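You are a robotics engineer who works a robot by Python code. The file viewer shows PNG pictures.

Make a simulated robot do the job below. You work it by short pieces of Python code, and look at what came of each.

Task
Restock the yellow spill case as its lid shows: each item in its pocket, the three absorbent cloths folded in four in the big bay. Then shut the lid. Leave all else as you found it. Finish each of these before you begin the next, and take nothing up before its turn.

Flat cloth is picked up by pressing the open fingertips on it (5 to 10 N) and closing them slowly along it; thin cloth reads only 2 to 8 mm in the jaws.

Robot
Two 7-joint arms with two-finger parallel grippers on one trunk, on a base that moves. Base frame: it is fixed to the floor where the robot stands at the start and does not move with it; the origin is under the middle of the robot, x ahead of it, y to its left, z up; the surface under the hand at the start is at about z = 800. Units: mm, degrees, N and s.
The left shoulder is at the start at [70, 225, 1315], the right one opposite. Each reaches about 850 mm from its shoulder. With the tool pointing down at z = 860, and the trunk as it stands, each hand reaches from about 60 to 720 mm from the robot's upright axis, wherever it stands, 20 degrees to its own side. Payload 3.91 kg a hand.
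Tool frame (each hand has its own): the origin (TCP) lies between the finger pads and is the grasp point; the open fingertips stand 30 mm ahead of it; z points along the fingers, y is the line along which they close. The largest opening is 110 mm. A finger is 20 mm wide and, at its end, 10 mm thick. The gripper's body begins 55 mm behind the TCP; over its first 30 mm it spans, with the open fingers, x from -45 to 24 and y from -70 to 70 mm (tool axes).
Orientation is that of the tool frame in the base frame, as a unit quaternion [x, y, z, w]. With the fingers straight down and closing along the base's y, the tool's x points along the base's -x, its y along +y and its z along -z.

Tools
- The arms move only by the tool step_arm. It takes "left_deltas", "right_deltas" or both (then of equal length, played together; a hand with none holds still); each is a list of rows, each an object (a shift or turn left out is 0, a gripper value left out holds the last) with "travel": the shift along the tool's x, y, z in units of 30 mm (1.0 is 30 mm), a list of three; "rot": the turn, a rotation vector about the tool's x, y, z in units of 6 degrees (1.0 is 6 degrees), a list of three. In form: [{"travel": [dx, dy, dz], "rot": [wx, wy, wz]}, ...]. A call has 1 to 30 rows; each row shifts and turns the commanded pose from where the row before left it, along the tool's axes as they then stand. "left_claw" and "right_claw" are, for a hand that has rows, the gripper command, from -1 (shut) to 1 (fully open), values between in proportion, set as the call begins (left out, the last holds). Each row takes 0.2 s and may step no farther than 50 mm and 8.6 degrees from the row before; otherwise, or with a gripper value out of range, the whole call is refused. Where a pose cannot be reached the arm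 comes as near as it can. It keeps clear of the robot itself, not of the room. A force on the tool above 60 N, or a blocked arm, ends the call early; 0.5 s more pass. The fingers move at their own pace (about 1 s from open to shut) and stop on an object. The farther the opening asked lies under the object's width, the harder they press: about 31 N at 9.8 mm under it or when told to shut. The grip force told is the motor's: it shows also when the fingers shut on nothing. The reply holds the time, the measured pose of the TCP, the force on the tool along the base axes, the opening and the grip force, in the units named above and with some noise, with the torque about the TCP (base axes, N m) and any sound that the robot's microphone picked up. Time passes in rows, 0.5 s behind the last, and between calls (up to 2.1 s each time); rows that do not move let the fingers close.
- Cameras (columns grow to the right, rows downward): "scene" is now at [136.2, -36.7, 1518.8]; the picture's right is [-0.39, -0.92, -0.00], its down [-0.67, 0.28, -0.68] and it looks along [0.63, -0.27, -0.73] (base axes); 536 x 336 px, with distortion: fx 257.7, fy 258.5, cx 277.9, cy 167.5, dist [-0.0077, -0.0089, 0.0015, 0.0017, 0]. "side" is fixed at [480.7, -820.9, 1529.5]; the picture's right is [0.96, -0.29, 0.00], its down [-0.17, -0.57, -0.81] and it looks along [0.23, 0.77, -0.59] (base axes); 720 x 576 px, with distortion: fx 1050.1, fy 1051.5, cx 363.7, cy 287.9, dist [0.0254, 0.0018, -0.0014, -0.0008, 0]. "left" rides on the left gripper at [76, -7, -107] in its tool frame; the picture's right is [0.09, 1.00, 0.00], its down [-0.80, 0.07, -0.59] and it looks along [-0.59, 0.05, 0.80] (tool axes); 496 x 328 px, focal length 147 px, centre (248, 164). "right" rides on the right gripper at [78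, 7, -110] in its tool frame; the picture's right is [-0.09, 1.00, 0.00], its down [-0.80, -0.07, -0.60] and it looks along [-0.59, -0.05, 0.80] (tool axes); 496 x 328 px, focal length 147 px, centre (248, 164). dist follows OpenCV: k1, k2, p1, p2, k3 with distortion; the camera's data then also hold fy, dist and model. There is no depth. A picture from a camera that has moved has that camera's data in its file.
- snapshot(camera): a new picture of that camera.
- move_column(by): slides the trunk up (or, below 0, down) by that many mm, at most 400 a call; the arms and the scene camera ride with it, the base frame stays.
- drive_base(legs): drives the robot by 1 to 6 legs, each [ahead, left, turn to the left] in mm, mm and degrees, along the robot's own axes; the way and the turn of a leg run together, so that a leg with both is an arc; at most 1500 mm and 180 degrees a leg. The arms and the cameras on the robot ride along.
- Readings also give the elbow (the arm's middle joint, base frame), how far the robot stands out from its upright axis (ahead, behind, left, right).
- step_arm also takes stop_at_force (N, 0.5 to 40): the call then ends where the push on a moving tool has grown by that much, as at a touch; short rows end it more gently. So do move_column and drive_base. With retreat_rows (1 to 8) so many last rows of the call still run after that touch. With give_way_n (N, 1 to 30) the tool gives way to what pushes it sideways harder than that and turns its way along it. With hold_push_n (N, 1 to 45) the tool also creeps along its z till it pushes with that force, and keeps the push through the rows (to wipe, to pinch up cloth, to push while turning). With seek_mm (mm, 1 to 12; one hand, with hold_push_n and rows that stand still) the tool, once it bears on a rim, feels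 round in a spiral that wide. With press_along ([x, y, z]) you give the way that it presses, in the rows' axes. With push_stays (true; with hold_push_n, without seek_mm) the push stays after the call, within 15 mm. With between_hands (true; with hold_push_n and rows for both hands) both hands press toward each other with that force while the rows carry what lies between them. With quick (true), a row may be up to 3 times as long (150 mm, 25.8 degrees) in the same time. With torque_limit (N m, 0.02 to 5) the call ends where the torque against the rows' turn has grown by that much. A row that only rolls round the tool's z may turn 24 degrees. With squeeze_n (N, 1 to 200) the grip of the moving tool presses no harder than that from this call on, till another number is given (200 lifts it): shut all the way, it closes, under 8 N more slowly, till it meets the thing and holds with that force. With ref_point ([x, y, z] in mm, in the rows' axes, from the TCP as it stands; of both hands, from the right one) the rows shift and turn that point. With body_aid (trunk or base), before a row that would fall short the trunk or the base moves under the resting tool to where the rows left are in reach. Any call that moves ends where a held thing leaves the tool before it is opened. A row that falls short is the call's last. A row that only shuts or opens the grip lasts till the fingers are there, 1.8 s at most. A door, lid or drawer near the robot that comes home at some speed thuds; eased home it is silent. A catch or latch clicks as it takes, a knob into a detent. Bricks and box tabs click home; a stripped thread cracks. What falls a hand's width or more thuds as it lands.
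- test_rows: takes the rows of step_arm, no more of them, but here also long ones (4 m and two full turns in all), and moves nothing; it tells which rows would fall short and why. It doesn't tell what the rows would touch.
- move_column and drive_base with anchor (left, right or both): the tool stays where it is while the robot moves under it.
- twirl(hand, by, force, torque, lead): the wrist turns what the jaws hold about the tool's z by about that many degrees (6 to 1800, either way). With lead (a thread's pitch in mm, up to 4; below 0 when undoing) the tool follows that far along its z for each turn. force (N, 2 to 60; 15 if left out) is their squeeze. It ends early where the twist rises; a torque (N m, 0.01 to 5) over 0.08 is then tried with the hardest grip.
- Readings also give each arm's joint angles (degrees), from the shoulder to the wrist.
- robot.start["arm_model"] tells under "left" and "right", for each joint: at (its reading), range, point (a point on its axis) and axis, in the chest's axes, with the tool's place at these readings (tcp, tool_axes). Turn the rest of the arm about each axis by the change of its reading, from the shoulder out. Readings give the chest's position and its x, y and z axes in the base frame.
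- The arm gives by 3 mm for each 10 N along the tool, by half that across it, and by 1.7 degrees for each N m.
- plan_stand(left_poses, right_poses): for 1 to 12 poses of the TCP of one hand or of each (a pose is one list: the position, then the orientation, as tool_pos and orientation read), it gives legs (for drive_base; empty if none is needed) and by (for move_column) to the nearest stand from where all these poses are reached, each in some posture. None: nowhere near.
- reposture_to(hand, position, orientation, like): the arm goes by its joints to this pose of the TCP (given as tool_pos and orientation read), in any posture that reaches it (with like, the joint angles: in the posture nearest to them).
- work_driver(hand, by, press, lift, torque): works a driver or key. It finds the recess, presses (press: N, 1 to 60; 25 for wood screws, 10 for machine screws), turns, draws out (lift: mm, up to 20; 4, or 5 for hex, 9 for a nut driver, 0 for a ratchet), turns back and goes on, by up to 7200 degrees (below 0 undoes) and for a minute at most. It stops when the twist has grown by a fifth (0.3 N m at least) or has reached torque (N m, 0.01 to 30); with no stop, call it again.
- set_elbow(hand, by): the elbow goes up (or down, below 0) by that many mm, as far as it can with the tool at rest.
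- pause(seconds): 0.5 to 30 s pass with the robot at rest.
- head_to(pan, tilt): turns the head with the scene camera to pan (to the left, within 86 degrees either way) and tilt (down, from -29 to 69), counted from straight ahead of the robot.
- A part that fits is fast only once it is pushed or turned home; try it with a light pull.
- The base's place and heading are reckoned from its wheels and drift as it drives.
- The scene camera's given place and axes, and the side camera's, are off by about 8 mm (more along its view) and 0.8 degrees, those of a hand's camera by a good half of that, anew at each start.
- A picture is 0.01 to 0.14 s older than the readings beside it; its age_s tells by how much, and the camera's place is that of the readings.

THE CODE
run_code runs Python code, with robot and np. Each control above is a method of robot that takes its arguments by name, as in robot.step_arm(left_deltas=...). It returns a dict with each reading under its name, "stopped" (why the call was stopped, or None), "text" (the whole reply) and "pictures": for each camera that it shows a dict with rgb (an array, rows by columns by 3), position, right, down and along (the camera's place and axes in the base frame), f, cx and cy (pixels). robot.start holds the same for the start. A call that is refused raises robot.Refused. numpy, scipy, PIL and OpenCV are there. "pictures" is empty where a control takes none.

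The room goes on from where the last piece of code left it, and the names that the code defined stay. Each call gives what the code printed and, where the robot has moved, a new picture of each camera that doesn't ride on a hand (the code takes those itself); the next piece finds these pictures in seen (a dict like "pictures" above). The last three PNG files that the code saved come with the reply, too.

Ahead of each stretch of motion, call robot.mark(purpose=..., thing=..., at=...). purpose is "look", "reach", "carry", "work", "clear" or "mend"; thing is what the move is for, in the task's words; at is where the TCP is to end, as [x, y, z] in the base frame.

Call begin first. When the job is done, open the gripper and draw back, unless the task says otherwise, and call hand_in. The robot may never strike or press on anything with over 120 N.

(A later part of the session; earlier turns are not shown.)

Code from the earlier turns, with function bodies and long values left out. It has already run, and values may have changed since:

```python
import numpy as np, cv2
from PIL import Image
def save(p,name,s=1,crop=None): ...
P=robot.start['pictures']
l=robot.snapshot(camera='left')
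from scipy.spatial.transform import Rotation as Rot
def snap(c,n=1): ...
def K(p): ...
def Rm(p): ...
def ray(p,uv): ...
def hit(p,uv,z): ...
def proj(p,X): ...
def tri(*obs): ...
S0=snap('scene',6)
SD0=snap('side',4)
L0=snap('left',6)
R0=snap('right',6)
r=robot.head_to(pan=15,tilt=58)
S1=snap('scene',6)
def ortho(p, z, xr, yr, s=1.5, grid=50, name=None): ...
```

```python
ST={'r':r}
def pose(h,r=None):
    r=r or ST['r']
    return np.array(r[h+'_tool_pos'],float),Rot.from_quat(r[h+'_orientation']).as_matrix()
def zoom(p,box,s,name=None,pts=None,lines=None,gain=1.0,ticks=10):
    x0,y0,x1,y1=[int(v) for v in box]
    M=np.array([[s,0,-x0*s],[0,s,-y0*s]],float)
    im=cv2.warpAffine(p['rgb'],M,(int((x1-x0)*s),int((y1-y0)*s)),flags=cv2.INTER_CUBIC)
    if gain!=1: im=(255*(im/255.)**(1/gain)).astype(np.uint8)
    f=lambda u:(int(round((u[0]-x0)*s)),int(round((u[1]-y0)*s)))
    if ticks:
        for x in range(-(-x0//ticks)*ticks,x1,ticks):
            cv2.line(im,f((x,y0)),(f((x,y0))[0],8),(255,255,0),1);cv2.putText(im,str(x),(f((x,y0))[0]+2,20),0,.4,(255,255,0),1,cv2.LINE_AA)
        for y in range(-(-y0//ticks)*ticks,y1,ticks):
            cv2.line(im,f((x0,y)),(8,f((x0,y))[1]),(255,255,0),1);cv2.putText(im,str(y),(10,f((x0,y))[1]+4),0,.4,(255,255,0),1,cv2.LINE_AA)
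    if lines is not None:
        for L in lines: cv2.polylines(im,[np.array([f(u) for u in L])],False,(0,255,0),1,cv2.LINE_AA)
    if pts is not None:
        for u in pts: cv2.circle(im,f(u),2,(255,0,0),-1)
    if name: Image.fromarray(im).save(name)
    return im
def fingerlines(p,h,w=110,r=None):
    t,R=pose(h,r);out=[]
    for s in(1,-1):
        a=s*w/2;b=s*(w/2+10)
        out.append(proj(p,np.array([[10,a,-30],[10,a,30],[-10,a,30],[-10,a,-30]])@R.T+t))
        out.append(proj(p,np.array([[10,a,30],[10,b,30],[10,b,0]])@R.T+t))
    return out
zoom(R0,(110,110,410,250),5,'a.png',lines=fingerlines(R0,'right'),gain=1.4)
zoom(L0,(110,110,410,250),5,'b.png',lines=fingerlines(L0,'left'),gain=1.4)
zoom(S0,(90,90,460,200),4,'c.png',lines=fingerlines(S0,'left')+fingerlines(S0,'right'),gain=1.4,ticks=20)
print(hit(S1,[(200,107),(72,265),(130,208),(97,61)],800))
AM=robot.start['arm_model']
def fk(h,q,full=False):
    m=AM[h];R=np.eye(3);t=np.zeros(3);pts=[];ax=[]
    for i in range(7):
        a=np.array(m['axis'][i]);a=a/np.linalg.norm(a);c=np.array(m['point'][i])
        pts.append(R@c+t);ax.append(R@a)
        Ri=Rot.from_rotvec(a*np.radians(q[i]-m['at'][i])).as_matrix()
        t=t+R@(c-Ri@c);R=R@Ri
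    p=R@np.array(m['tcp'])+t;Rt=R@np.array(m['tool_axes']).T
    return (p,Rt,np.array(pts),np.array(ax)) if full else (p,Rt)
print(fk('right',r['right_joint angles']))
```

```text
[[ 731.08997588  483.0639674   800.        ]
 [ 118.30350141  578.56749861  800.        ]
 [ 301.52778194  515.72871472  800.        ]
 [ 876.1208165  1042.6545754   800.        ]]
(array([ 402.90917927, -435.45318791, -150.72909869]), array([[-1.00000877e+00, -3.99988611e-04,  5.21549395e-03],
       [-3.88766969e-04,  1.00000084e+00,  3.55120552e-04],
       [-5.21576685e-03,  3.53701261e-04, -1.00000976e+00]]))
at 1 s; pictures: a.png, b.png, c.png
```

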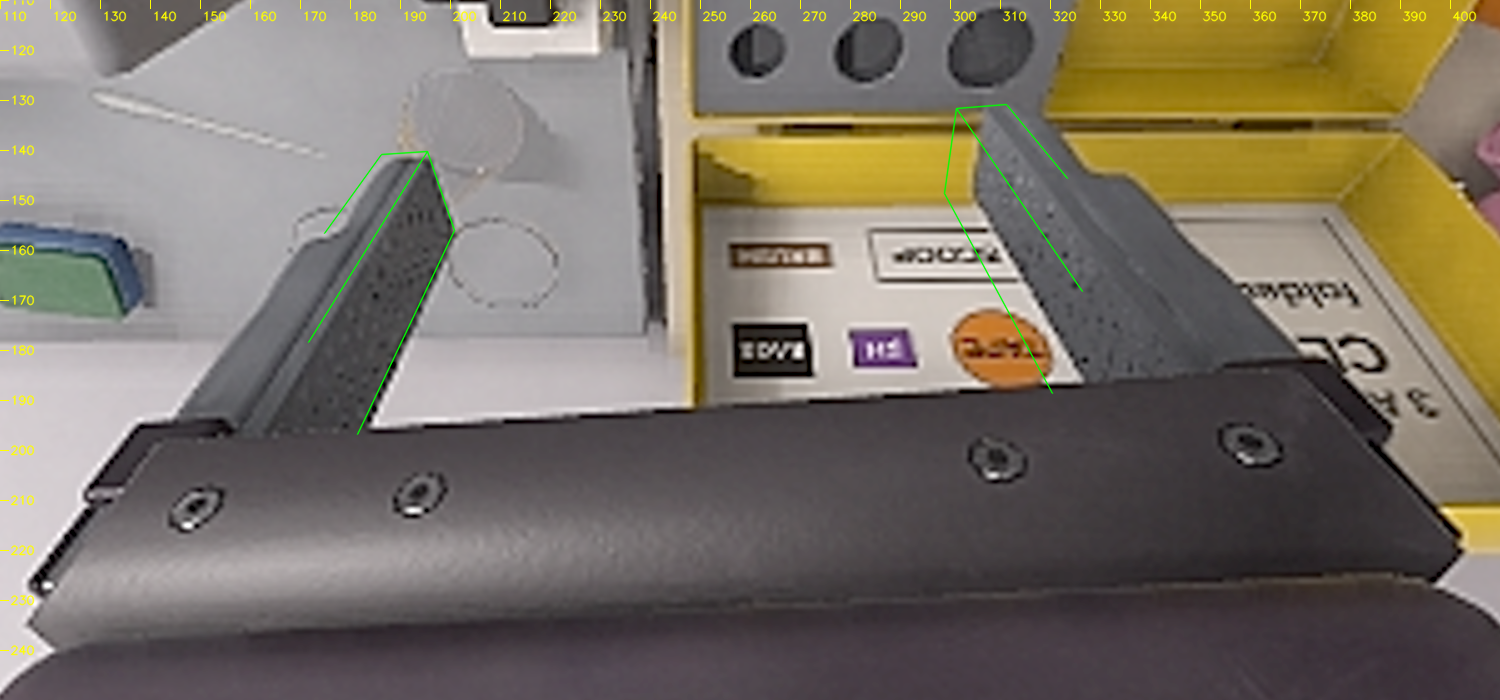

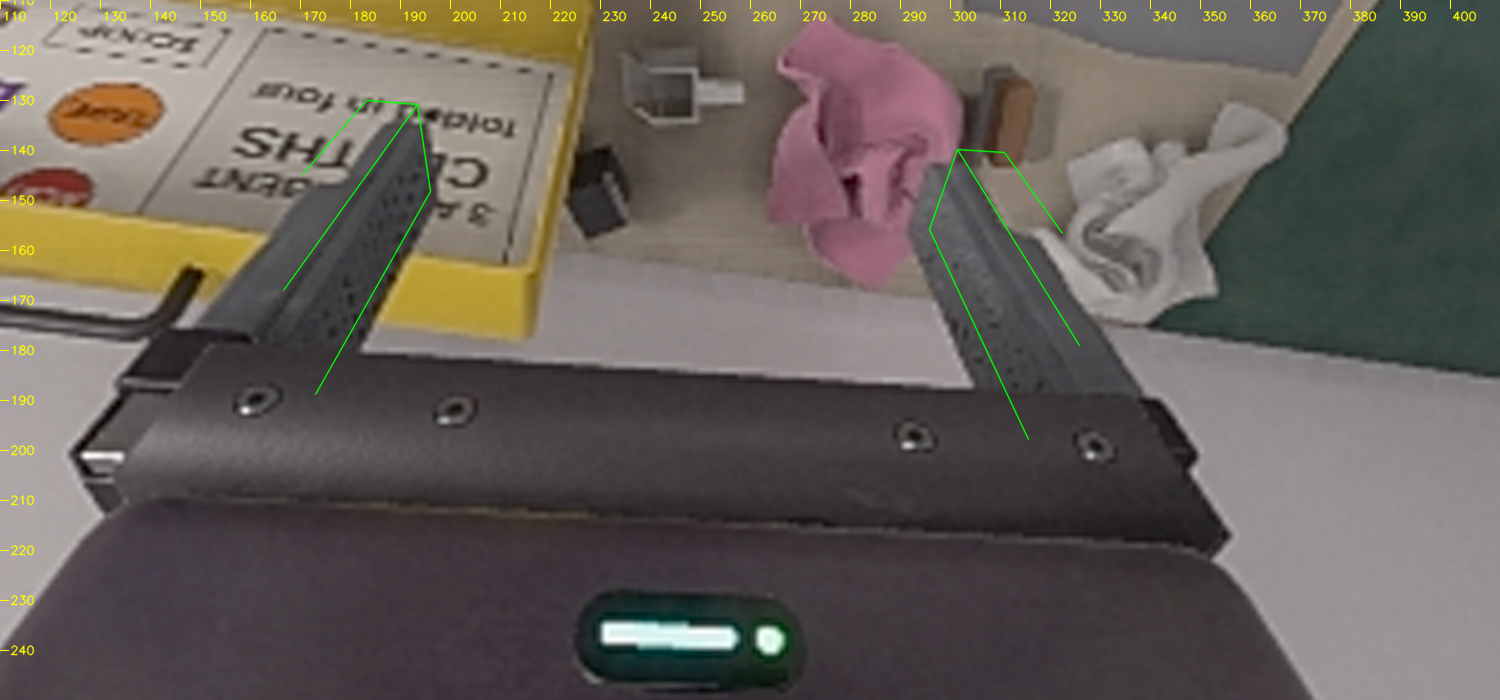

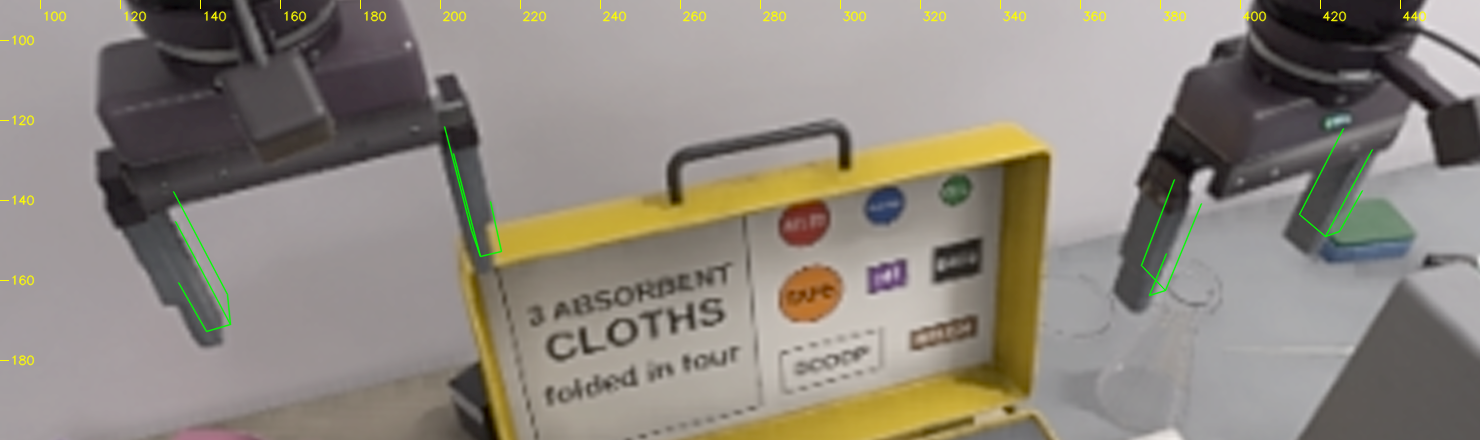

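```python
from scipy.optimize import least_squares
from scipy.ndimage import map_coordinates, gaussian_filter
CAL={c:np.zeros(6) for c in('left','right','scene','side')}
def tag(p,c,r=None):
    p['cam']=c;p['raw']=(np.array(p['position'],float),Rm(p)); p['r']=r or ST['r'];return p
def cor(p,cal=None):
    d=(cal or CAL)[p['cam']];o,R=p['raw']
    q=dict(p);q['position']=o+d[:3]@R;Rn=Rot.from_rotvec(np.radians(d[3:])).as_matrix().T@R
    q['right'],q['down'],q['along']=Rn;return q
for p_,c_ in((S0,'scene'),(S1,'scene'),(SD0,'side'),(L0,'left'),(R0,'right')): tag(p_,c_)
def look(c,n=4): return cor(tag(snap(c,n),c))
OBS=[] # (picture, point id, uv, sigma)
def add(p,n,uv,s=.7): OBS.append((p,n,np.array(uv,float),s))
u3=lambda a,b:(a/3-.33,b/3-.33);u25=lambda a,b:(a/2.5-.3,b/2.5-.3);u2=lambda a,b:(a/2-.25,b/2-.25)
for n,a,b,c,d in[('tape',(906,549),(649,218),(1059,271),(269,674)),('green',(777,553),(760,182),None,(143,521)),
 ('blue',(751,618),(787,98),None,None),('gc1',(767,481),(759,277),(1130,305),(365,533)),('gc2',(557,413),(932,314),None,(341,306)),
 ('gc3',(410,611),(1094,77),None,None),('gc4',(651,706),(870,10),None,None),('tabl',(388,626),(1118,60),None,None),
 ('p_gel',(1410,671),(230,162),(654,301),None),('p_base',(1339,650),(292,174),(710,301),None),('p_acid',(1262,627),(356,187),(771,300),None),('p_tape',(1259,696),(338,106),(784,232),None),
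 ('cbl',(1008,511),(577,262),(979,334),(392,718)),('cfl',(947,719),(598,8),(1130,80),None),('cfr',(1479,899),None,(619,87),None),
 ('ltl',(1078,300),(547,412),(1143,527),(500,305)),('ltape',(1326,451),(329,332),(777,450),None),('lph',(1404,472),(264,322),(717,449),None),('lbags',(1477,491),(202,314),(661,450),None),('lbrush',(1420,542),(255,279),(666,403),None),
 ('h1',(1271,322),(372,413),None,(627,498)),('h2',(1438,361),(219,394),None,(691,710)),('pinkc',(862,489),(688,283),(1053,321),(408,624))]:
    if a:add(S1,n,u3(*a))
    if b:add(L0,n,u25(*b))
    if c:add(R0,n,u25(*c))
    if d:add(SD0,n,u2(*d),1.2)
for n,a in[('tape',(595,774)),('green',(462,869)),('blue',(465,961)),('gc1',(415,796)),('gc2',(99,879)),('p_gel',(1031,619)),('p_base',(978,635)),('p_acid',(918,652)),('p_tape',(947,709)),('cbl',(672,682)),('cfr',(1164,761)),('ltape',(879,491)),('lph',(936,478)),('lbags',(989,466)),('lbrush',(979,520)),('h1',(778,421)),('h2',(905,396))]: add(S0,n,u3(*a))
TOBS=[] # (picture, hand, key, sign, uv, sigma)
for p_,h,L in((R0,'right',[(149.2,211.5),(193.8,208.6),(309.5,201.8),(360,198.6),(200.6,156.3),(304.8,148.5),(195.5,141),(306.5,131),(183,196),(326.5,186.5)]),(L0,'left',[(161.2,190),(201,192.1),(292.8,197.2),(328.8,199),(197,150),(292.8,156),(193.5,133.5),(296,143),(181.8,180.5),(304.7,187.5)])):
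    for (k,s,sg),uv in zip([('s2',-1,.4),('s1',-1,.4),('s1',1,.4),('s2',1,.4),('far',-1,1),('far',1,1),('near',-1,1),('near',1,1),('e'+h+'a',-1,.5),('e'+h+'b',1,.5)],L): TOBS.append((p_,h,k,s,np.array(uv),sg))
for h,s,uv in(('left',1,(145.5,175.5)),('left',-1,(210,158)),('right',1,(376,167.5)),('right',-1,(417.5,153))): TOBS.append((S0,h,'near',s,np.array(uv),1.))
PTS={};FIXZ={}
def BA(cams=('left','right','scene','side'),verbose=True):
    global TP
    names=sorted({o[1] for o in OBS if sum(q[1]==o[1] for q in OBS)>1})
    X0=[PTS[n] if n in PTS else tri(*[(cor(o[0]),o[2]) for o in OBS if o[1]==n])[0] for n in names]
    ek=sorted({t[2] for t in TOBS if t[2][0]=='e'})
    x0=np.r_[np.concatenate([CAL[c] for c in cams]),[24,-62,22,42,10,30,55],[-25]*len(ek),np.ravel(X0)]
    nc=6*len(cams);pics={id(o[0]):o[0] for o in OBS+TOBS}
    grp={k:[o for o in OBS if id(o[0])==k and o[1] in names] for k in pics}
    def f(x,det=False):
        cal=dict(CAL);cal.update({c:x[6*i:6*i+6] for i,c in enumerate(cams)})
        xs,zs,y1,y2,fw,fz,fy=x[nc:nc+7];e=dict(zip(ek,x[nc+7:]));X=x[nc+7+len(ek):].reshape(-1,3)
        C={k:cor(p,cal) for k,p in pics.items()};res=[];D=[]
        for k,g in grp.items():
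            if not g: continue
            d=proj(C[k],X[[names.index(o[1]) for o in g]])-np.array([o[2] for o in g])
            res.append((d/np.array([o[3] for o in g])[:,None]).ravel());D+=[(o[0]['cam'],o[1],v.round(1)) for o,v in zip(g,d)]
        for p,h,k,s,uv,sg in TOBS:
            t,R=pose(h,p['r'])
            v={'s1':(xs,s*y1,zs),'s2':(xs,s*y2,zs),'far':(-fw,s*fy,fz),'near':(fw,s*fy,fz)}.get(k) or(-fw,s*fy,e[k])
            d=proj(C[id(p)],t+R@np.array(v))-uv;res.append(d/sg);D.append((p['cam'],k,d.round(1)))
        for c in cams:
            k=.55 if c in('left','right') else 1
            res.append(cal[c]/(k*np.array([8,8,12,.8,.8,.8])))
        res.append([(xs-24)/5,(zs+62)/10,(fw-10)/.5,(fz-30)/.7,(fy-55)/.5])
        res.append([(X[names.index(n),2]-z)/s for n,(z,s) in FIXZ.items() if n in names])
        return (cal,X,D) if det else np.concatenate(res)
    s=least_squares(f,x0,loss='soft_l1',f_scale=1.5,x_scale='jac')
    cal,X,D=f(s.x,True);CAL.update(cal);PTS.update(dict(zip(names,X)));TP=s.x[nc:nc+7]
    sd=np.sqrt(np.diag(np.linalg.pinv(s.jac.T@s.jac)))
    for i,c in enumerate(cams):print(c,CAL[c].round(2),'+-',sd[6*i:6*i+6].round(2))
    print('tool',TP.round(1),'rms',np.sqrt(np.mean(s.fun**2)).round(2));print('big',[d for d in D if np.abs(d[2]).max()>1.4])
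    if verbose:
        for n in names:print(n,PTS[n].round(1))
BA()
```

```text
left [  1.46  -0.94 -11.83  -0.12   0.09   0.23] +- [0.41 0.8  1.63 0.21 0.16 0.1 ]
right [-2.9  -2.18  7.55 -0.29 -0.01  0.33] +- [0.32 0.77 1.49 0.2  0.15 0.1 ]
scene [ 2.55 -2.02 -5.67  0.79  0.27 -0.06] +- [2.48 2.31 1.61 0.21 0.21 0.09]
side [ 4.95  2.49 10.79 -0.33 -0.1  -0.21] +- [3.97 4.21 6.98 0.28 0.26 0.42]
tool [ 22.1 -61.9  25.2  45.9   9.9  29.9  55.3] rms 0.53
big [('left', 'near', array([2. , 0.7])), ('scene', 'near', array([-1.7,  0.7]))]
blue [384.4 156.8 867.5]
cbl [553.1 -47.4 875.5]
cfl [339.9 -28.7 873.3]
cfr [ 306.2 -432.9  874.4]
gc1 [572.9 207.4 802.2]
gc2 [598.6 475.4 806.6]
gc3 [332.4 507.8 798.4]
gc4 [304.9 237.2 800.6]
green [453.2 151.9 872.7]
h1 [ 634.4 -198.9 1084.9]
h2 [ 625.  -318.8 1083.7]
lbags [ 608.6 -416.8  973.2]
lbrush [ 591.9 -405.1  911.3]
lph [ 612.3 -357.7  974.2]
ltape [ 617.9 -294.7  975. ]
ltl [ 618.3  -51.7 1087.8]
p_acid [ 494.9 -284.9  868.9]
p_base [ 489.6 -350.6  867.8]
p_gel [ 484.6 -410.6  867.7]
p_tape [ 427.7 -281.   867.8]
pinkc [581.3 103.7 813.3]
tabl [315.4 527.8 790.7]
tape [502.8  38.5 846.1]
at 1 s; pictures: none, as the robot has not moved
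```

```python
from scipy.spatial.transform import Slerp
D0=np.diag([-1.,1,-1])
def Rz(a): return Rot.from_euler('z',a,degrees=True).as_matrix()
def RV(v): return Rot.from_rotvec(np.radians(v)).as_matrix()
def down(yaw=0): return Rz(yaw)@D0
def yawof(R): return np.degrees(np.arctan2(-R[0,1],R[1,1]))
def claw(w): return float(np.clip(w/55-1,-1,1))
def curve(p0,R0_,wps,blend=40):
    # wps: list of (pos, R or None); returns dense positions, rotations, with rounded corners
    Ps=[np.array(p0,float)]+[np.array(w[0],float) for w in wps];Rs=[R0_]+[w[1] for w in wps]
    L=np.array([max(np.linalg.norm(Ps[i+1]-Ps[i]),1e-3) for i in range(len(wps))]);S=np.r_[0,np.cumsum(L)]
    if Rs[-1] is None: Rs[-1]=[x for x in Rs if x is not None][-1]
    ks=[i for i in range(len(Rs)) if Rs[i] is not None]
    sl=Slerp(S[ks],Rot.from_matrix([Rs[i] for i in ks]))
    s=np.unique(np.concatenate([np.linspace(S[i],S[i+1],120) for i in range(len(L))]));s=np.clip(s,0,S[-1])
    X=np.stack([np.interp(s,S,np.array(Ps)[:,k]) for k in range(3)],1)
    for i in range(1,len(Ps)-1):
        b=min(blend,L[i-1]/2,L[i]/2);m=np.abs(s-S[i])<b
        a=Ps[i]+(Ps[i-1]-Ps[i])*b/L[i-1];c=Ps[i]+(Ps[i+1]-Ps[i])*b/L[i];t=((s[m]-S[i]+b)/(2*b))[:,None]
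        X[m]=(1-t)**2*a+2*t*(1-t)*Ps[i]+t*t*c
    return X,sl(s)
def cost(X,Q,v,w):
    d=np.linalg.norm(np.diff(X,axis=0),axis=1)/v;a=np.degrees((Q[:-1].inv()*Q[1:]).magnitude())/w
    return np.r_[0,np.cumsum(np.maximum(d,a)+1e-9)]
def ease(n):
    w=np.ones(n)
    if n>=3: w[0]=.6;w[-1]=.45
    if n>=6: w[-2]=.8
    return np.r_[0,np.cumsum(w)]/w.sum(),w.sum()
def torows(Ps,Rs):
    return [{'travel':(Rs[i].T@(Ps[i+1]-Ps[i])/30).tolist(),'rot':(np.degrees(Rot.from_matrix(Rs[i].T@Rs[i+1]).as_rotvec())/6).tolist()} for i in range(len(Ps)-1)]
def plan(spec,v=46,w=8,blend=40,n=None,start=None):
    C={h:curve(*((start or {}).get(h) or pose(h)),wps,blend) for h,wps in spec.items()};T={h:cost(*C[h],v,w) for h in C}
    need=max(t[-1] for t in T.values());n=n or 1
    while ease(n)[1]<need:n+=1
    e=ease(n)[0];out={};tr={}
    for h,(X,Q) in C.items():
        t=e*T[h][-1];t[-1]=T[h][-1]
        Ps=np.stack([np.interp(t,T[h],X[:,k]) for k in range(3)],1);Rs=Slerp(T[h],Q)(t).as_matrix()
        out[h+'_deltas']=torows(Ps,Rs);tr[h]=(Ps,Rs)
    return out,tr
def show(r,hs=('left','right')):
    for h in hs:
        p,R=pose(h,r);print(h,p,'yaw %.1f'%yawof(R),'z',R[:,2].round(3),'F',r[h+'_wrist_force'],'w',r[h+'_grip_width'],r[h+'_grip_force'],'q',r[h+'_joint angles'])
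    known=('t:','left_','right_','trunk','robot x','stands','chest','head')
    ex=[l for l in r['text'].split('\n') if not l.startswith(known)]
    print(' t',r['t'],'stopped',r['stopped'],ex,'chest',r['chest position'])
def test(spec,**k):
    rows,tr=plan(spec,**k);rows={a:b[:30] for a,b in rows.items()};print(len(list(tr.values())[0][0])-1,'rows:',robot.test_rows(**rows)['text'])
def go(spec,lw=None,rw=None,v=46,w=8,blend=40,n=None,hold=0,quiet=False,**kw):
    rows,tr=plan(spec,v,w,blend,n)
    for k in rows: rows[k]+= [{'travel':[0,0,0],'rot':[0,0,0]}]*hold
    N=len(list(rows.values())[0]);cl={}
    if lw is not None: cl['left_claw']=claw(lw)
    if rw is not None: cl['right_claw']=claw(rw)
    for i in range(0,N,30):
        r=robot.step_arm(**{k:x[i:i+30] for k,x in rows.items()},**cl,**kw);ST['r']=r
        if r['stopped']: break
    if not quiet or r['stopped']: show(r,list(spec))
    return r
def grip(lw=None,rw=None,n=1,**kw):
    a={}
    z=[{'travel':[0,0,0],'rot':[0,0,0]}]*n
    if lw is not None:a.update(left_deltas=z,left_claw=claw(lw))
    if rw is not None:a.update(right_deltas=z,right_claw=claw(rw))
    r=robot.step_arm(**a,**kw);ST['r']=r;show(r,[h for h,x in(('left',lw),('right',rw)) if x is not None]);return r
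print(hit(cor(S1),u3(871,708),872),hit(cor(S1),u3(869,735),800))
test({'right':[((330,20,985),down(0))],'left':[((450,440,1100),down(0))]})
```

```text
[332.54088098  35.34643402 872.        ] [331.02178442  33.83130803 800.        ]
12 rows: right hand would fall short: row 8, 9, 10, 11, 12 (row 8: joint 1, 7 at its end (1 is at the shoulder); short by 39.0 mm and 0.0 degrees; another posture of the arm reaches the last pose; with body_aid the robot looks for a place from which the rows are in reach)
at 1 s; pictures: scene, side
```

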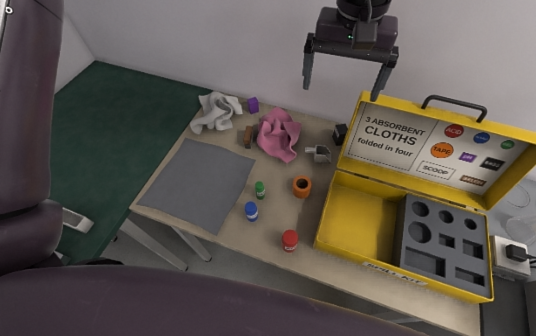

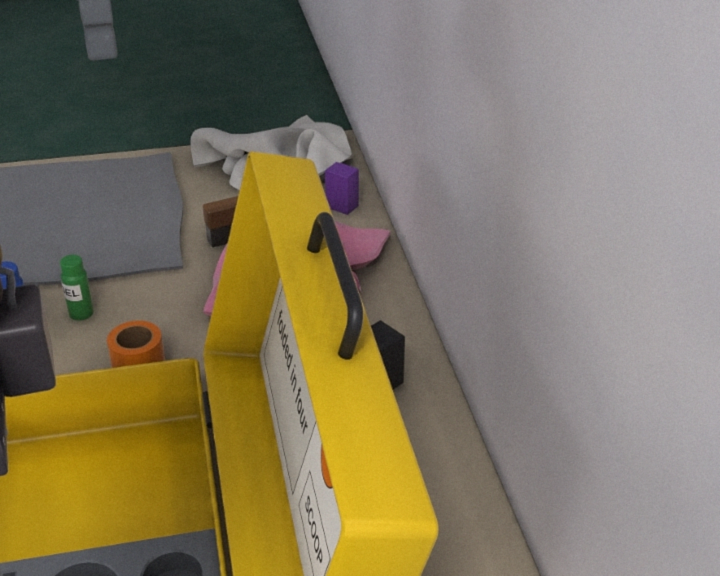

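```python
def chest(r=None):
    r=r or ST['r'];return np.array(r['chest position'],float),np.array(r['chest axes'],float).T
def fkf(h,q):
    m=AMn[h];R=np.eye(3);t=np.zeros(3);pts=np.zeros((7,3));ax=np.zeros((7,3))
    for i in range(7):
        a=m['axis'][i];c=m['point'][i];pts[i]=R@c+t;ax[i]=R@a
        th=np.radians(q[i]-m['at'][i]);Ri=np.eye(3)+np.sin(th)*m['K'][i]+(1-np.cos(th))*m['K2'][i]
        t=t+R@(c-Ri@c);R=R@Ri
    return R@m['tcp']+t,R@m['R'],pts,ax
AMn={}
for h in AM:
    a=np.array(AM[h]['axis']);a/=np.linalg.norm(a,axis=1)[:,None]
    Ks=np.array([[[0,-v[2],v[1]],[v[2],0,-v[0]],[-v[1],v[0],0]] for v in a])
    AMn[h]=dict(axis=a,point=np.array(AM[h]['point']),at=AM[h]['at'],K=Ks,K2=Ks@Ks,tcp=np.array(AM[h]['tcp']),R=Rot.from_matrix(np.array(AM[h]['tool_axes']).T).as_matrix(),rng=np.array(AM[h]['range']))
def ik(h,p,R,q0,ch=None,it=60,center=0.):
    c,Rc=ch or chest();pt=Rc.T@(np.array(p)-c);Rt=Rc.T@R;q=np.array(q0,float);lo,hi=AMn[h]['rng'].T
    for k in range(it):
        x,Rr,pts,ax=fkf(h,q);e=np.r_[(pt-x)/200,Rot.from_matrix(Rt@Rr.T).as_rotvec()]
        J=np.r_[np.cross(ax,x-pts).T/200,ax.T]
        Ji=J.T@np.linalg.inv(J@J.T+1e-4*np.eye(6));dq=np.degrees(Ji@e)
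        if center and k<it-6:
            g=(np.exp(-(q-lo)/12)-np.exp(-(hi-q)/12));dq+=(np.eye(7)-Ji@J)@g*center
        elif np.abs(e).max()<1e-3:break
        dq*=min(1,20/(np.abs(dq).max()+1e-9));q=np.clip(q+dq,lo,hi)
    x,Rr,pts,ax=fkf(h,q);err=np.linalg.norm(pt-x)+np.degrees(Rot.from_matrix(Rt@Rr.T).magnitude())*3
    return q,err,np.minimum(q-lo,hi-q).min(),pts@Rc.T+c
rng=np.random.default_rng(0)
def sols(h,p,R,ch=None,n=14):
    lo,hi=AMn[h]['rng'].T;o=[]
    for i in range(n):
        q,e,m,pts=ik(h,p,R,rng.uniform(lo,hi),ch,70,25.)
        if e<2 and not any(np.abs(q-x[0]).max()<20 for x in o):o.append((q,m,pts[3]))
    return sorted(o,key=lambda x:-x[1])
for nm,p_,y in[('red',(332,35,880),30),('red up',(332,35,980),30),('green',(453,152,880),40),('acid',(495,-285,910),-5),('acid up',(495,-285,990),-5),('gel',(485,-410,910),-5),('brushp',(345,-395,890),85),('scoopp',(355,-290,890),85)]:
    print(nm)
    for q,m,el in sols('right',p_,down(y)):print('   ',q.round(0),'margin %.0f'%m,el.round(0))
for y in(30,50,80):
    test({'right':[((330,20,985),down(y))],'left':[((450,440,1100),down(0))]})
```

```text
red
    [  80.    4. -114.   97.  -67.  -12.  153.] margin 17 [ 365. -226. 1257.]
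    [   4.    4.  -54.  102.   28. -103.   -3.] margin 12 [ 104. -230. 1017.]
red up
    [  98.    4. -111.  109.  -68.    1.  163.] margin 9 [ 369. -228. 1351.]
green
    [ 26. -22. -36.  59. -20. -92.  21.] margin 1 [ 203. -103. 1075.]
acid
    [  89.   47. -116.   87.  -63.    0.  135.] margin 21 [ 286. -433. 1302.]
    [  11.    6.    0.   93.   21. -106.  -17.] margin 9 [ 148. -256. 1027.]
acid up
    [ 104.   49. -122.   95.  -68.    8.  140.] margin 16 [ 276. -440. 1357.]
    [-61. 141.  34.  98. -51.  17. 149.] margin 5 [ 287. -406. 1418.]
gel
    [  87.   60. -114.   80.  -64.    3.  116.] margin 20 [ 236. -475. 1299.]
    [  90.  -11.  119.   81.   62.    5. -156.] margin 12 [ 368. -185. 1308.]
    [  15.    5.   26.   88.   -8. -104.  -13.] margin 11 [ 165. -261. 1032.]
brushp
    [ 57.  82. -86. 109. -63. -13.  28.] margin 21 [ 122. -519. 1283.]
    [ 99. -10. 133. 111.  48.  -5.  90.] margin 13 [ 366. -185. 1347.]
    [-55. 119.   6. 112. -36.  -1.  43.] margin 11 [ 203. -486. 1386.]
    [ -11.    1.   23.  113.   23. -104. -130.] margin 11 [  31. -240. 1018.]
scoopp
    [  79.   67. -111.  114.  -63.  -16.   49.] margin 21 [ 200. -494. 1283.]
    [-65. 136.  18. 117. -34.  -5.  64.] margin 1 [ 277. -429. 1392.]
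12 rows: right hand would fall short: row 9, 10, 11, 12 (row 9: joint 1, 2 at its end (1 is at the shoulder); short by 41.0 mm and 2.0 degrees; another posture of the arm reaches the last pose; with body_aid the robot looks for a place from which the rows are in reach)
12 rows: right hand would fall short: row 9, 10, 11, 12 (row 9: joint 1, 2 at its end (1 is at the shoulder); short by 41.0 mm and 4.0 degrees; another posture of the arm reaches the last pose; with body_aid the robot looks for a place from which the rows are in reach)
12 rows: right hand would fall short: row 9, 10, 11, 12 (row 9: joint 1, 2 at its end (1 is at the shoulder); short by 41.0 mm and 6.0 degrees; another posture of the arm reaches the last pose; with body_aid the robot looks for a place from which the rows are in reach)
at 1 s; pictures: scene, side
```

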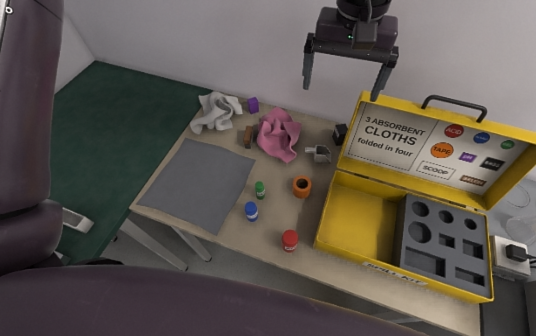

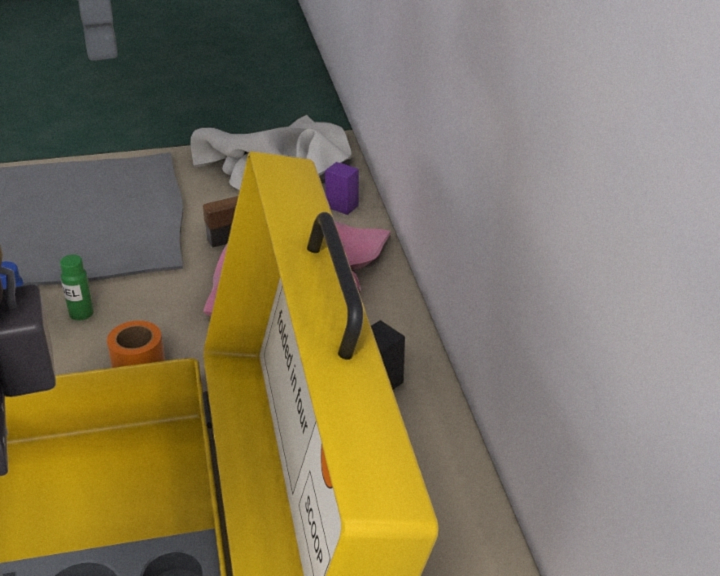

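```python
S1=tag(dict(S1),'scene') if 'raw' not in S1 else S1
def multi(items,name,cols=None):
    ims=[]
    for p,X,half,s,*ln in items:
        u=proj(cor(p),X);b=(u[0]-half,u[1]-half,u[0]+half,u[1]+half);b=[int(v) for v in b];b[2]=b[0]+2*half;b[3]=b[1]+2*half
        ims.append(cv2.resize(zoom(p,b,s,gain=1.7,lines=[proj(cor(p),l) for l in ln[0]] if ln else None,ticks=10 if half<40 else 20),(2*half*s,2*half*s)))
    H=max(i.shape[0] for i in ims);ims=[np.pad(i,((0,H-i.shape[0]),(0,H-i.shape[1]),(0,0))) for i in ims]
    cols=cols or len(ims)
    while len(ims)%cols:ims.append(np.zeros_like(ims[0]))
    Image.fromarray(np.vstack([np.hstack(ims[i:i+cols]) for i in range(0,len(ims),cols)])).save(name)
B=(730,-35,835);Pu=(780,275,830)
multi([(L0,B,18,12),(S1,B,18,12),(SD0,B,54,4),(S0,Pu,18,12),(S1,Pu,18,12),(SD0,Pu,36,6)],'a.png',3)
Br=(650,250,820);Sc=(645,5,820)
multi([(L0,Br,18,12),(S1,Br,18,12),(SD0,Br,36,6),(L0,Sc,18,12),(S1,Sc,18,12),(S0,Sc,18,12)],'b.png',3)
print('wall',hit(cor(SD0),[u2(706,261),u2(900,745),u2(1078,1148)],800).round(0),hit(cor(L0),[u25(600,406),u25(690,418)],800).round(0))
print('lid back corner',hit(cor(SD0),u2(626,321),1068),hit(cor(L0),u25(541,444),1068),tri((cor(SD0),u2(626,321)),(cor(L0),u25(541,444)),(cor(S1),u3(1086,273))))
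```

```text
wall [[ 860.  478.  800.]
 [ 810.  -55.  800.]
 [ 792. -316.  800.]] [[817.  -7. 800.]
 [831. 159. 800.]]
lid back corner [ 673.36030145  -44.93870098 1068.        ] [ 672.8774083   -60.62733313 1068.        ] (array([ 668.4,  -59. , 1074.2]), [array([-1.7,  2.3]), array([0.2, 0.4]), array([ 0.1, -0.6])])
at 1 s; pictures: a.png, b.png
```

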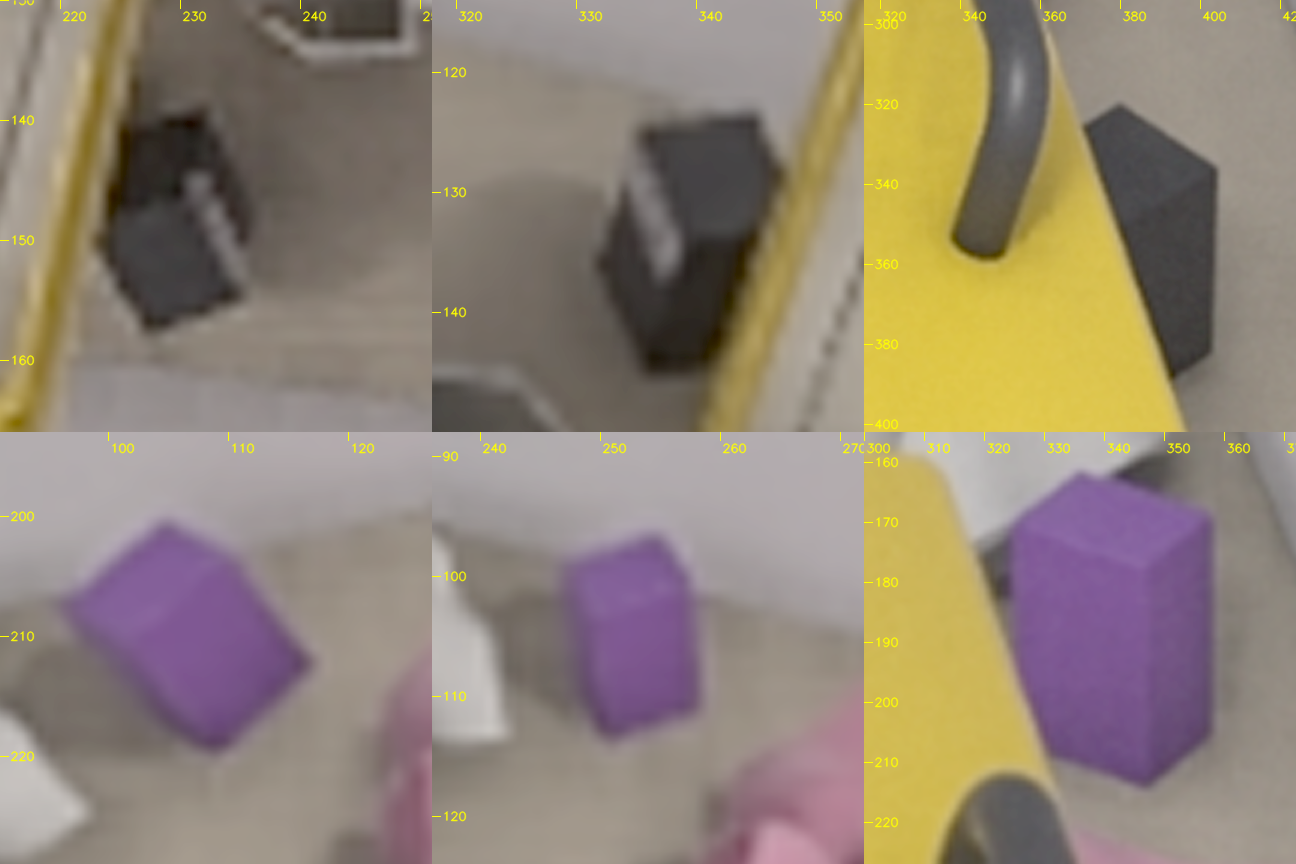

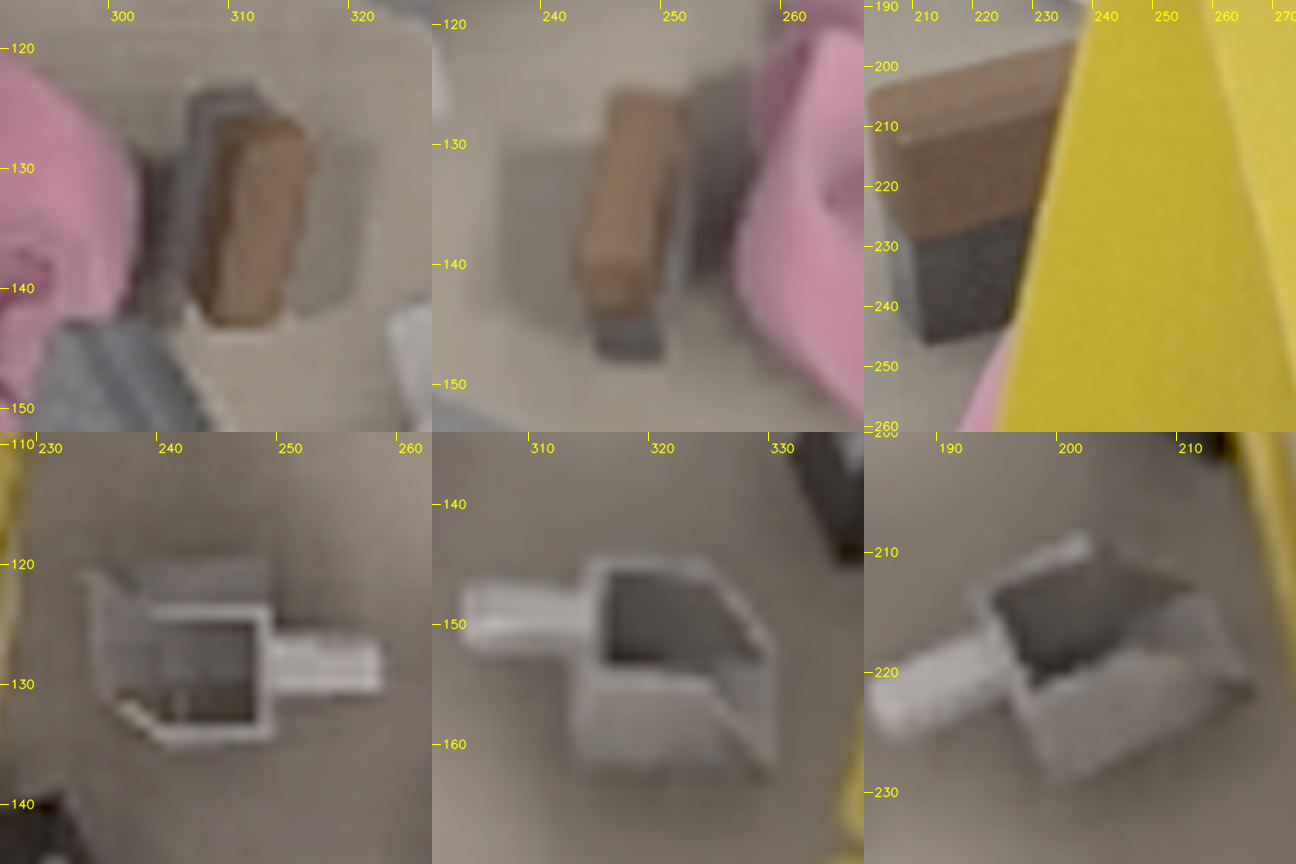

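```python
def T_(*a): 
    X,e=tri(*[(cor(p),uv) for p,uv in a]);print(X,np.abs(e).max());return X
print('black')
T_((L0,(235.3,154.5)),(S1,(335,125)),(SD0,(380,320)));T_((L0,(227.5,157.7)),(S1,(345,123.3)),(SD0,(404,336)));T_((L0,(231,146)),(S1,(338.5,134)));print(hit(cor(L0),[(235.3,154.5),(227.5,157.7),(223,150),(231,146)],860).round(0),hit(cor(L0),[(232,138.7)],800).round(0))
print('purple')
T_((SD0,(336,161.5)),(S1,(247,99)),(S0,(96,207.5)));T_((SD0,(358,169)),(S1,(255,96.3)),(S0,(105,200.3)));T_((SD0,(346.5,214.3)),(S1,(258.3,111)),(S0,(117,212.3)))
print(hit(cor(SD0),[(336,161.5),(358,169),(347.5,177),(325,169)],855).round(0))
print('brush')
T_((SD0,(207.5,213)),(S1,(248.5,139.5)),(L0,(312,128)));print(hit(cor(L0),[(312,128),(317.3,129),(314.5,143.5),(309,143)],843).round(0))
print('scoop')
T_((L0,(249.7,123.3)),(S1,(313.7,155)),(S0,(197,222.5)));T_((L0,(249.7,135)),(S1,(315,144.3)),(S0,(192.7,212)));T_((L0,(258.7,128.3)),(S1,(304.3,149.3)));T_((L0,(233.7,120.7)),(S1,(330,162.5)),(S0,(216.5,221.5)))
def edges(p,X,N,span=3.,sign=0,sig=.7,minc=3):
    # X: 3D points, N: 3D outward normals; sub-pixel edge along the picture normal; sign=+1: brighter outside
    u=proj(p,X);T=np.cross(N,[0,0,1.]);t=proj(p,X+T*.5)-u;t/=np.linalg.norm(t,axis=1)[:,None];n=np.c_[t[:,1],-t[:,0]]
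    n*=np.sign(np.sum((proj(p,X+N*.5)-u)*n,1))[:,None]
    s=np.arange(-span-.5,span+.51,.1);U=u[:,None]+s[None,:,None]*n[:,None]
    im=gaussian_filter(p['rgb'].astype(float),(sig,sig,0))
    V=np.stack([map_coordinates(im[...,k],[U[...,1],U[...,0]],order=3,mode='nearest') for k in range(3)],-1)
    G=V[:,10:]-V[:,:-10];g=np.linalg.norm(G,axis=2) if sign==0 else sign*G.sum(2)/1.73
    i=g.argmax(1);k=np.arange(len(X));ok=(i>0)&(i<g.shape[1]-1)&(g[k,i]>minc)&(u[:,0]>3)&(u[:,1]>3)&(u[:,0]<p['rgb'].shape[1]-3)&(u[:,1]<p['rgb'].shape[0]-3)
    return u+s[5:-5][i][:,None]*n,n,ok
def shape(kind,v,z,m=40,arc=None):
    if kind=='c':
        a=np.radians(np.linspace(*(arc or(0,360)),m,endpoint=False));N=np.c_[np.cos(a),np.sin(a),0*a];return np.r_[v[:2],z]+v[2]*N,N
    t=np.linspace(-.78,.78,m//4);o=np.ones_like(t);a,b=v[2]/2,v[3]/2
    Q=np.r_[np.c_[a*o,b*t],np.c_[a*t,b*o],np.c_[-a*o,b*t],np.c_[a*t,-b*o]];N=np.repeat([[1,0,0],[0,1,0],[-1,0,0],[0,-1,0]],len(t),0)
    return np.c_[Q,0*Q[:,0]]@Rz(v[4]).T+np.r_[v[:2],z],N@Rz(v[4]).T
def outline(kind,v,z):
    if kind=='c': X=shape('c',v,z)[0];return np.r_[X,X[:1]]
    return np.array([[1,1,0],[1,-1,0],[-1,-1,0],[-1,1,0],[1,1,0]])*[v[2]/2,v[3]/2,0]@Rz(v[4]).T+np.r_[v[:2],z]
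def fit(p,kind,v,z,sign=0,span=3.,mask=None,arc=None,fix=()):
    p=cor(p);v=np.array(v,float);v0=v.copy()
    for it in range(3):
        X,N=shape(kind,v,z,arc=arc);e,n,ok=edges(p,X,N,span if it==0 else min(span,2),sign)
        if mask is not None: ok&=mask(e)
        if ok.sum()<8: return v0,99,0
        s=least_squares(lambda x:np.r_[np.sum((proj(p,shape(kind,x,z,arc=arc)[0])-e)*n,1)[ok],[(x[i]-v0[i])*(20 if i in fix else .01) for i in range(len(x))]],v,loss='cauchy',f_scale=.35);v=s.x
    return v,np.median(np.abs(s.fun[:ok.sum()])).round(2),ok.sum()
ZF=868
POCK={'acid':('c',[495,-285,23.5]),'base':('c',[489.6,-350.6,19]),'gel':('c',[484.6,-410.6,15.5]),'tape':('c',[427.7,-281,29]),'pH':('r',[422,-347,30,38,-4.7]),'bags':('r',[417,-408,38,48,-4.7]),'scoop':('r',[353,-292,46,95,-4.7]),'brush':('r',[345,-393,24,66,-4.7])}
for k,(kd,v) in POCK.items():
    w=fit(R0,kd,v,ZF,1);POCK[k]=(kd,w[0]);print(k,w[0].round(1),w[1:])
zoom(R0,(235,25,365,145),8,'a.png',lines=[proj(cor(R0),outline(*POCK[k],ZF)) for k in POCK]+[proj(cor(R0),outline(*POCK[k],ZF-28)) for k in('scoop','tape','brush')],gain=1.6)
zoom(S1,(390,180,500,300),8,'b.png',lines=[proj(cor(S1),outline(*POCK[k],ZF)) for k in POCK]+[proj(cor(S1),outline(*POCK[k],ZF-28)) for k in('scoop','tape','brush')],gain=1.6)
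```

```text
black
[741.3 -24.1 859. ] 1.8
[757.3 -54.8 859.3] 1.2
[702.4 -41.  860.9] 0.5
[[739. -26. 860.]
 [756. -55. 860.]
 [723. -72. 860.]
 [703. -43. 860.]] [[704. -44. 800.]]
purple
[787.2 303.7 855.8] 0.4
[808.9 279.8 854.5] 0.5
[790.  264.5 801.9] 0.5
[[788. 306. 855.]
 [810. 280. 855.]
 [792. 265. 855.]
 [770. 292. 855.]]
brush
[612.9 238.1 851.1] 0.6
[[617. 240. 843.]
 [619. 260. 843.]
 [676. 271. 843.]
 [676. 249. 843.]]
scoop
[621.   21.5 835.4] 0.9
[666.1  26.  833.7] 0.8
[642.8  56.6 820.9] 0.4
[629.1 -35.7 799.2] 0.9
acid [ 496.2 -284.5   22.8] (np.float64(0.1), np.int64(40))
base [ 490.3 -350.7   18.5] (np.float64(0.09), np.int64(40))
gel [ 484.9 -411.4   15.2] (np.float64(0.1), np.int64(40))
tape [ 429.1 -281.2   28.7] (np.float64(0.1), np.int64(40))
pH [ 423.3 -346.8   29.1   37.3   -4.6] (np.float64(0.09), np.int64(40))
bags [ 418.3 -408.4   39.8   47.9   -4.9] (np.float64(0.1), np.int64(40))
scoop [ 357.1 -290.7   46.3   94.    -4.6] (np.float64(0.1), np.int64(40))
brush [ 349.2 -392.4   25.2   65.6   -5.1] (np.float64(0.01), np.int64(40))
at 1 s; pictures: a.png, b.png
```

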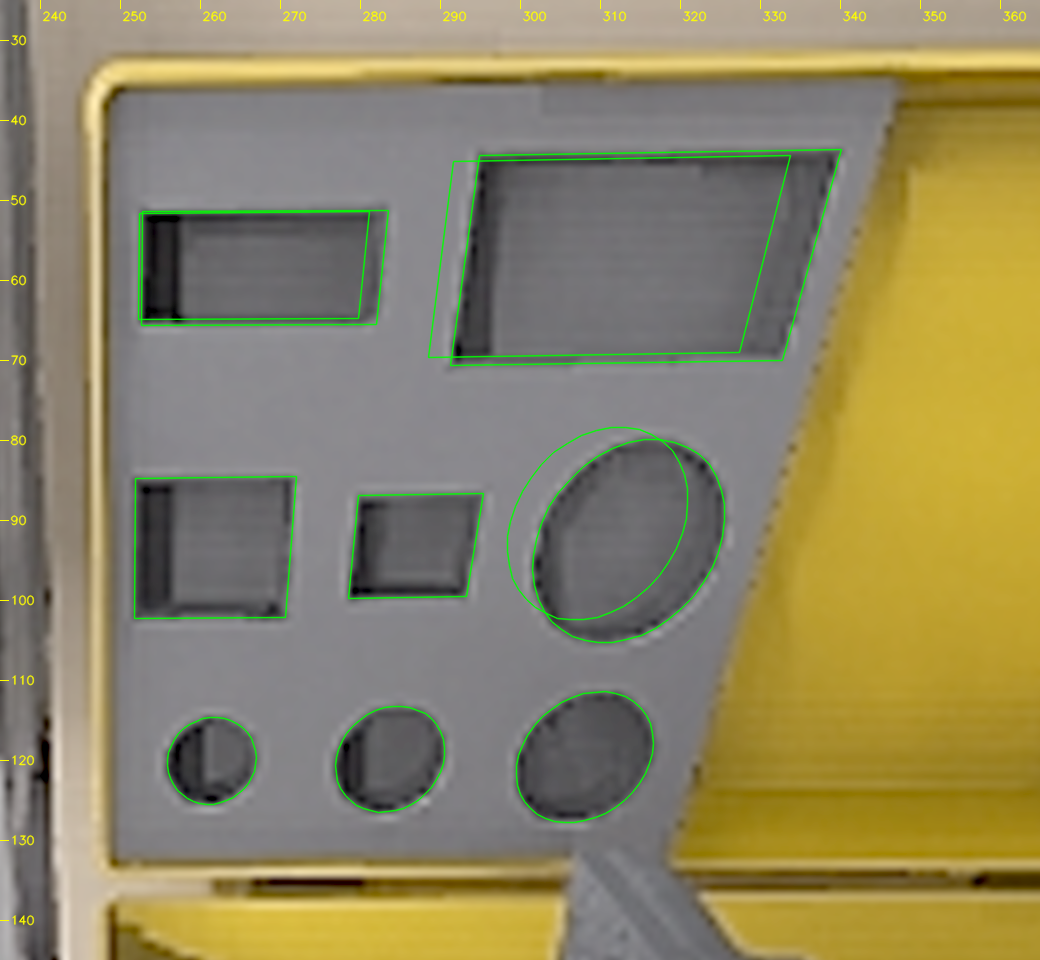

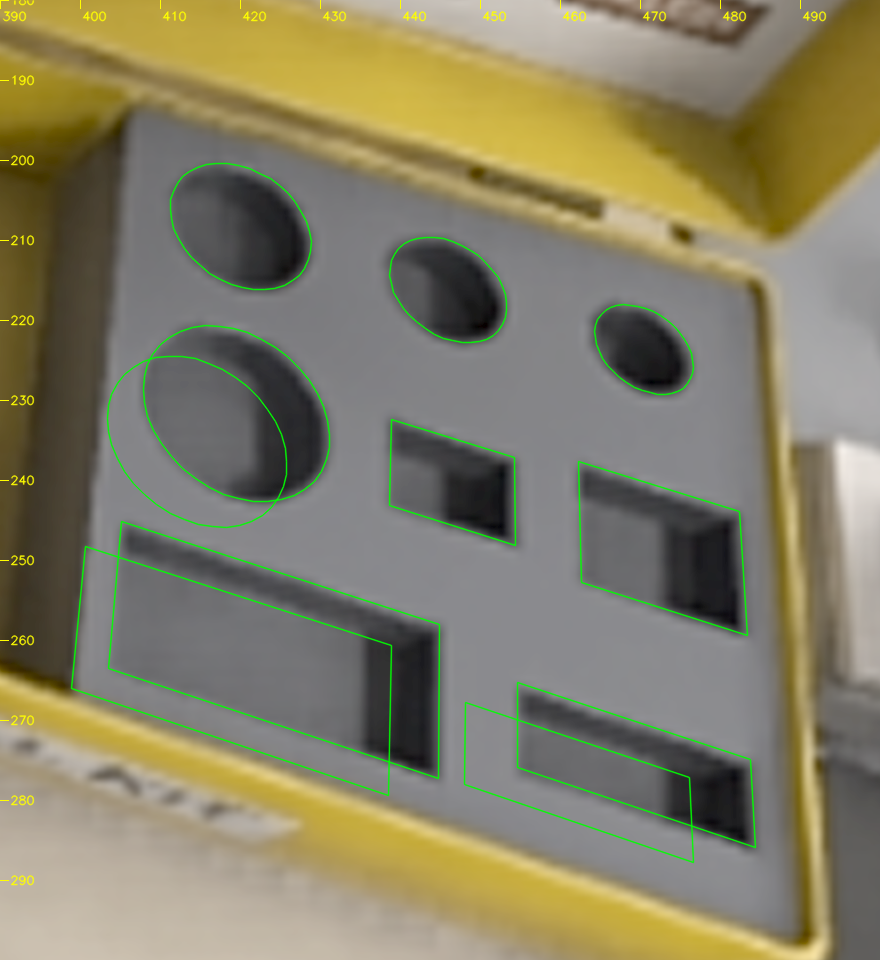

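```python
print('legs',hit(cor(S1),[u3(556,806),u3(627,781)],0).round(0))
q0=np.array(ST['r']['right_joint angles']);c,Rc=chest()
qn=np.array([89,47,-116,87,-63,0,135.])
for y in(45,60):
    q1,e,m,pts=ik('right',(335,15,975),down(y),qn,None,80,25.);print(y,q1.round(0),e,m)
for t in np.linspace(0,1,9):
    x,R_,pts,ax=fkf('right',q0+(q1-q0)*t);print((Rc@x+c).round(0),R_[:,2].round(2),(Rc@pts[3]+c).round(0))
def chk(h,L,ch=None,q=None):
    q=qn if q is None else q
    for nm,p_,R_ in L:
        q_,e,m,pts=ik(h,p_,R_,q,ch,80,25.);print(nm,q_.round(0),'err %.1f margin %.0f'%(e,m),pts[3].round(0))
chk('right',[('red',(332,35,880),down(55)),('blue',(384,157,875),down(70)),('blue up',(384,157,980),down(70)),('green',(453,152,880),down(70)),('green up',(453,152,980),down(70)),('tape',(503,38,855),down(50)),('scoop',(643,5,855),down(90))])
test({'left':[((430,440,1120),down(0))]})
```

```text
legs [[284. 588.   0.]
 [360. 478.   0.]]
45 [ 102.    6. -116.  112.  -62.    3.  148.] 0.0035772848250790186 21.633593129822884
60 [ 104.    5. -118.  112.  -60.    4.  134.] 0.0021776908578709587 23.767122849886185
[ 407. -438. 1162.] [ 0.01  0.   -1.  ] [ 122. -440. 1519.]
[ 385. -450. 1113.] [ 0.09  0.21 -0.97] [  76. -492. 1453.]
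[ 386. -399. 1054.] [ 0.13  0.42 -0.9 ] [  68. -521. 1370.]
[ 402. -299. 1014.] [ 0.09  0.59 -0.8 ] [ 101. -523. 1293.]
[ 410. -176. 1005.] [-0.02  0.69 -0.72] [ 166. -500. 1241.]
[ 393.  -62. 1013.] [-0.16  0.67 -0.72] [ 243. -455. 1228.]
[ 355.   15. 1015.] [-0.26  0.53 -0.81] [ 313. -391. 1255.]
[325.  41. 998.] [-0.21  0.29 -0.93] [ 357. -315. 1311.]
[335.  15. 975.] [ 0. -0. -1.] [ 364. -233. 1380.]
red [  84.    2. -118.   98.  -63.   -9.  130.] err 0.0 margin 21 [ 368. -217. 1275.]
blue [  75.  -19. -110.   59.  -70.   -5.  100.] err 0.0 margin 4 [ 335. -107. 1236.]
blue up [  98.  -19. -113.   75.  -67.   14.  116.] err 0.0 margin 4 [ 346. -110. 1347.]
green [  75.  -23. -110.   40.  -70.    2.   87.] err 13.6 margin 0 [ 328.  -90. 1239.]
green up [  96.  -21. -116.   60.  -68.   19.  103.] err 0.0 margin 2 [ 343. -100. 1336.]
tape [  78.   -6. -115.   53.  -64.    3.  103.] err 0.0 margin 17 [ 358. -175. 1243.]
scoop [  71.  -22. -147.    2.   -3.   70.  107.] err 284.8 margin 0 [ 324. -102. 1212.]
12 rows: left hand would fall short: row 12 (row 12: joint 3, 5 at its end (1 is at the shoulder); short by 10.0 mm and 0.0 degrees; another posture of the arm reaches the last pose; with body_aid the robot looks for a place from which the rows are in reach)
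at 1 s; pictures: scene, side
```

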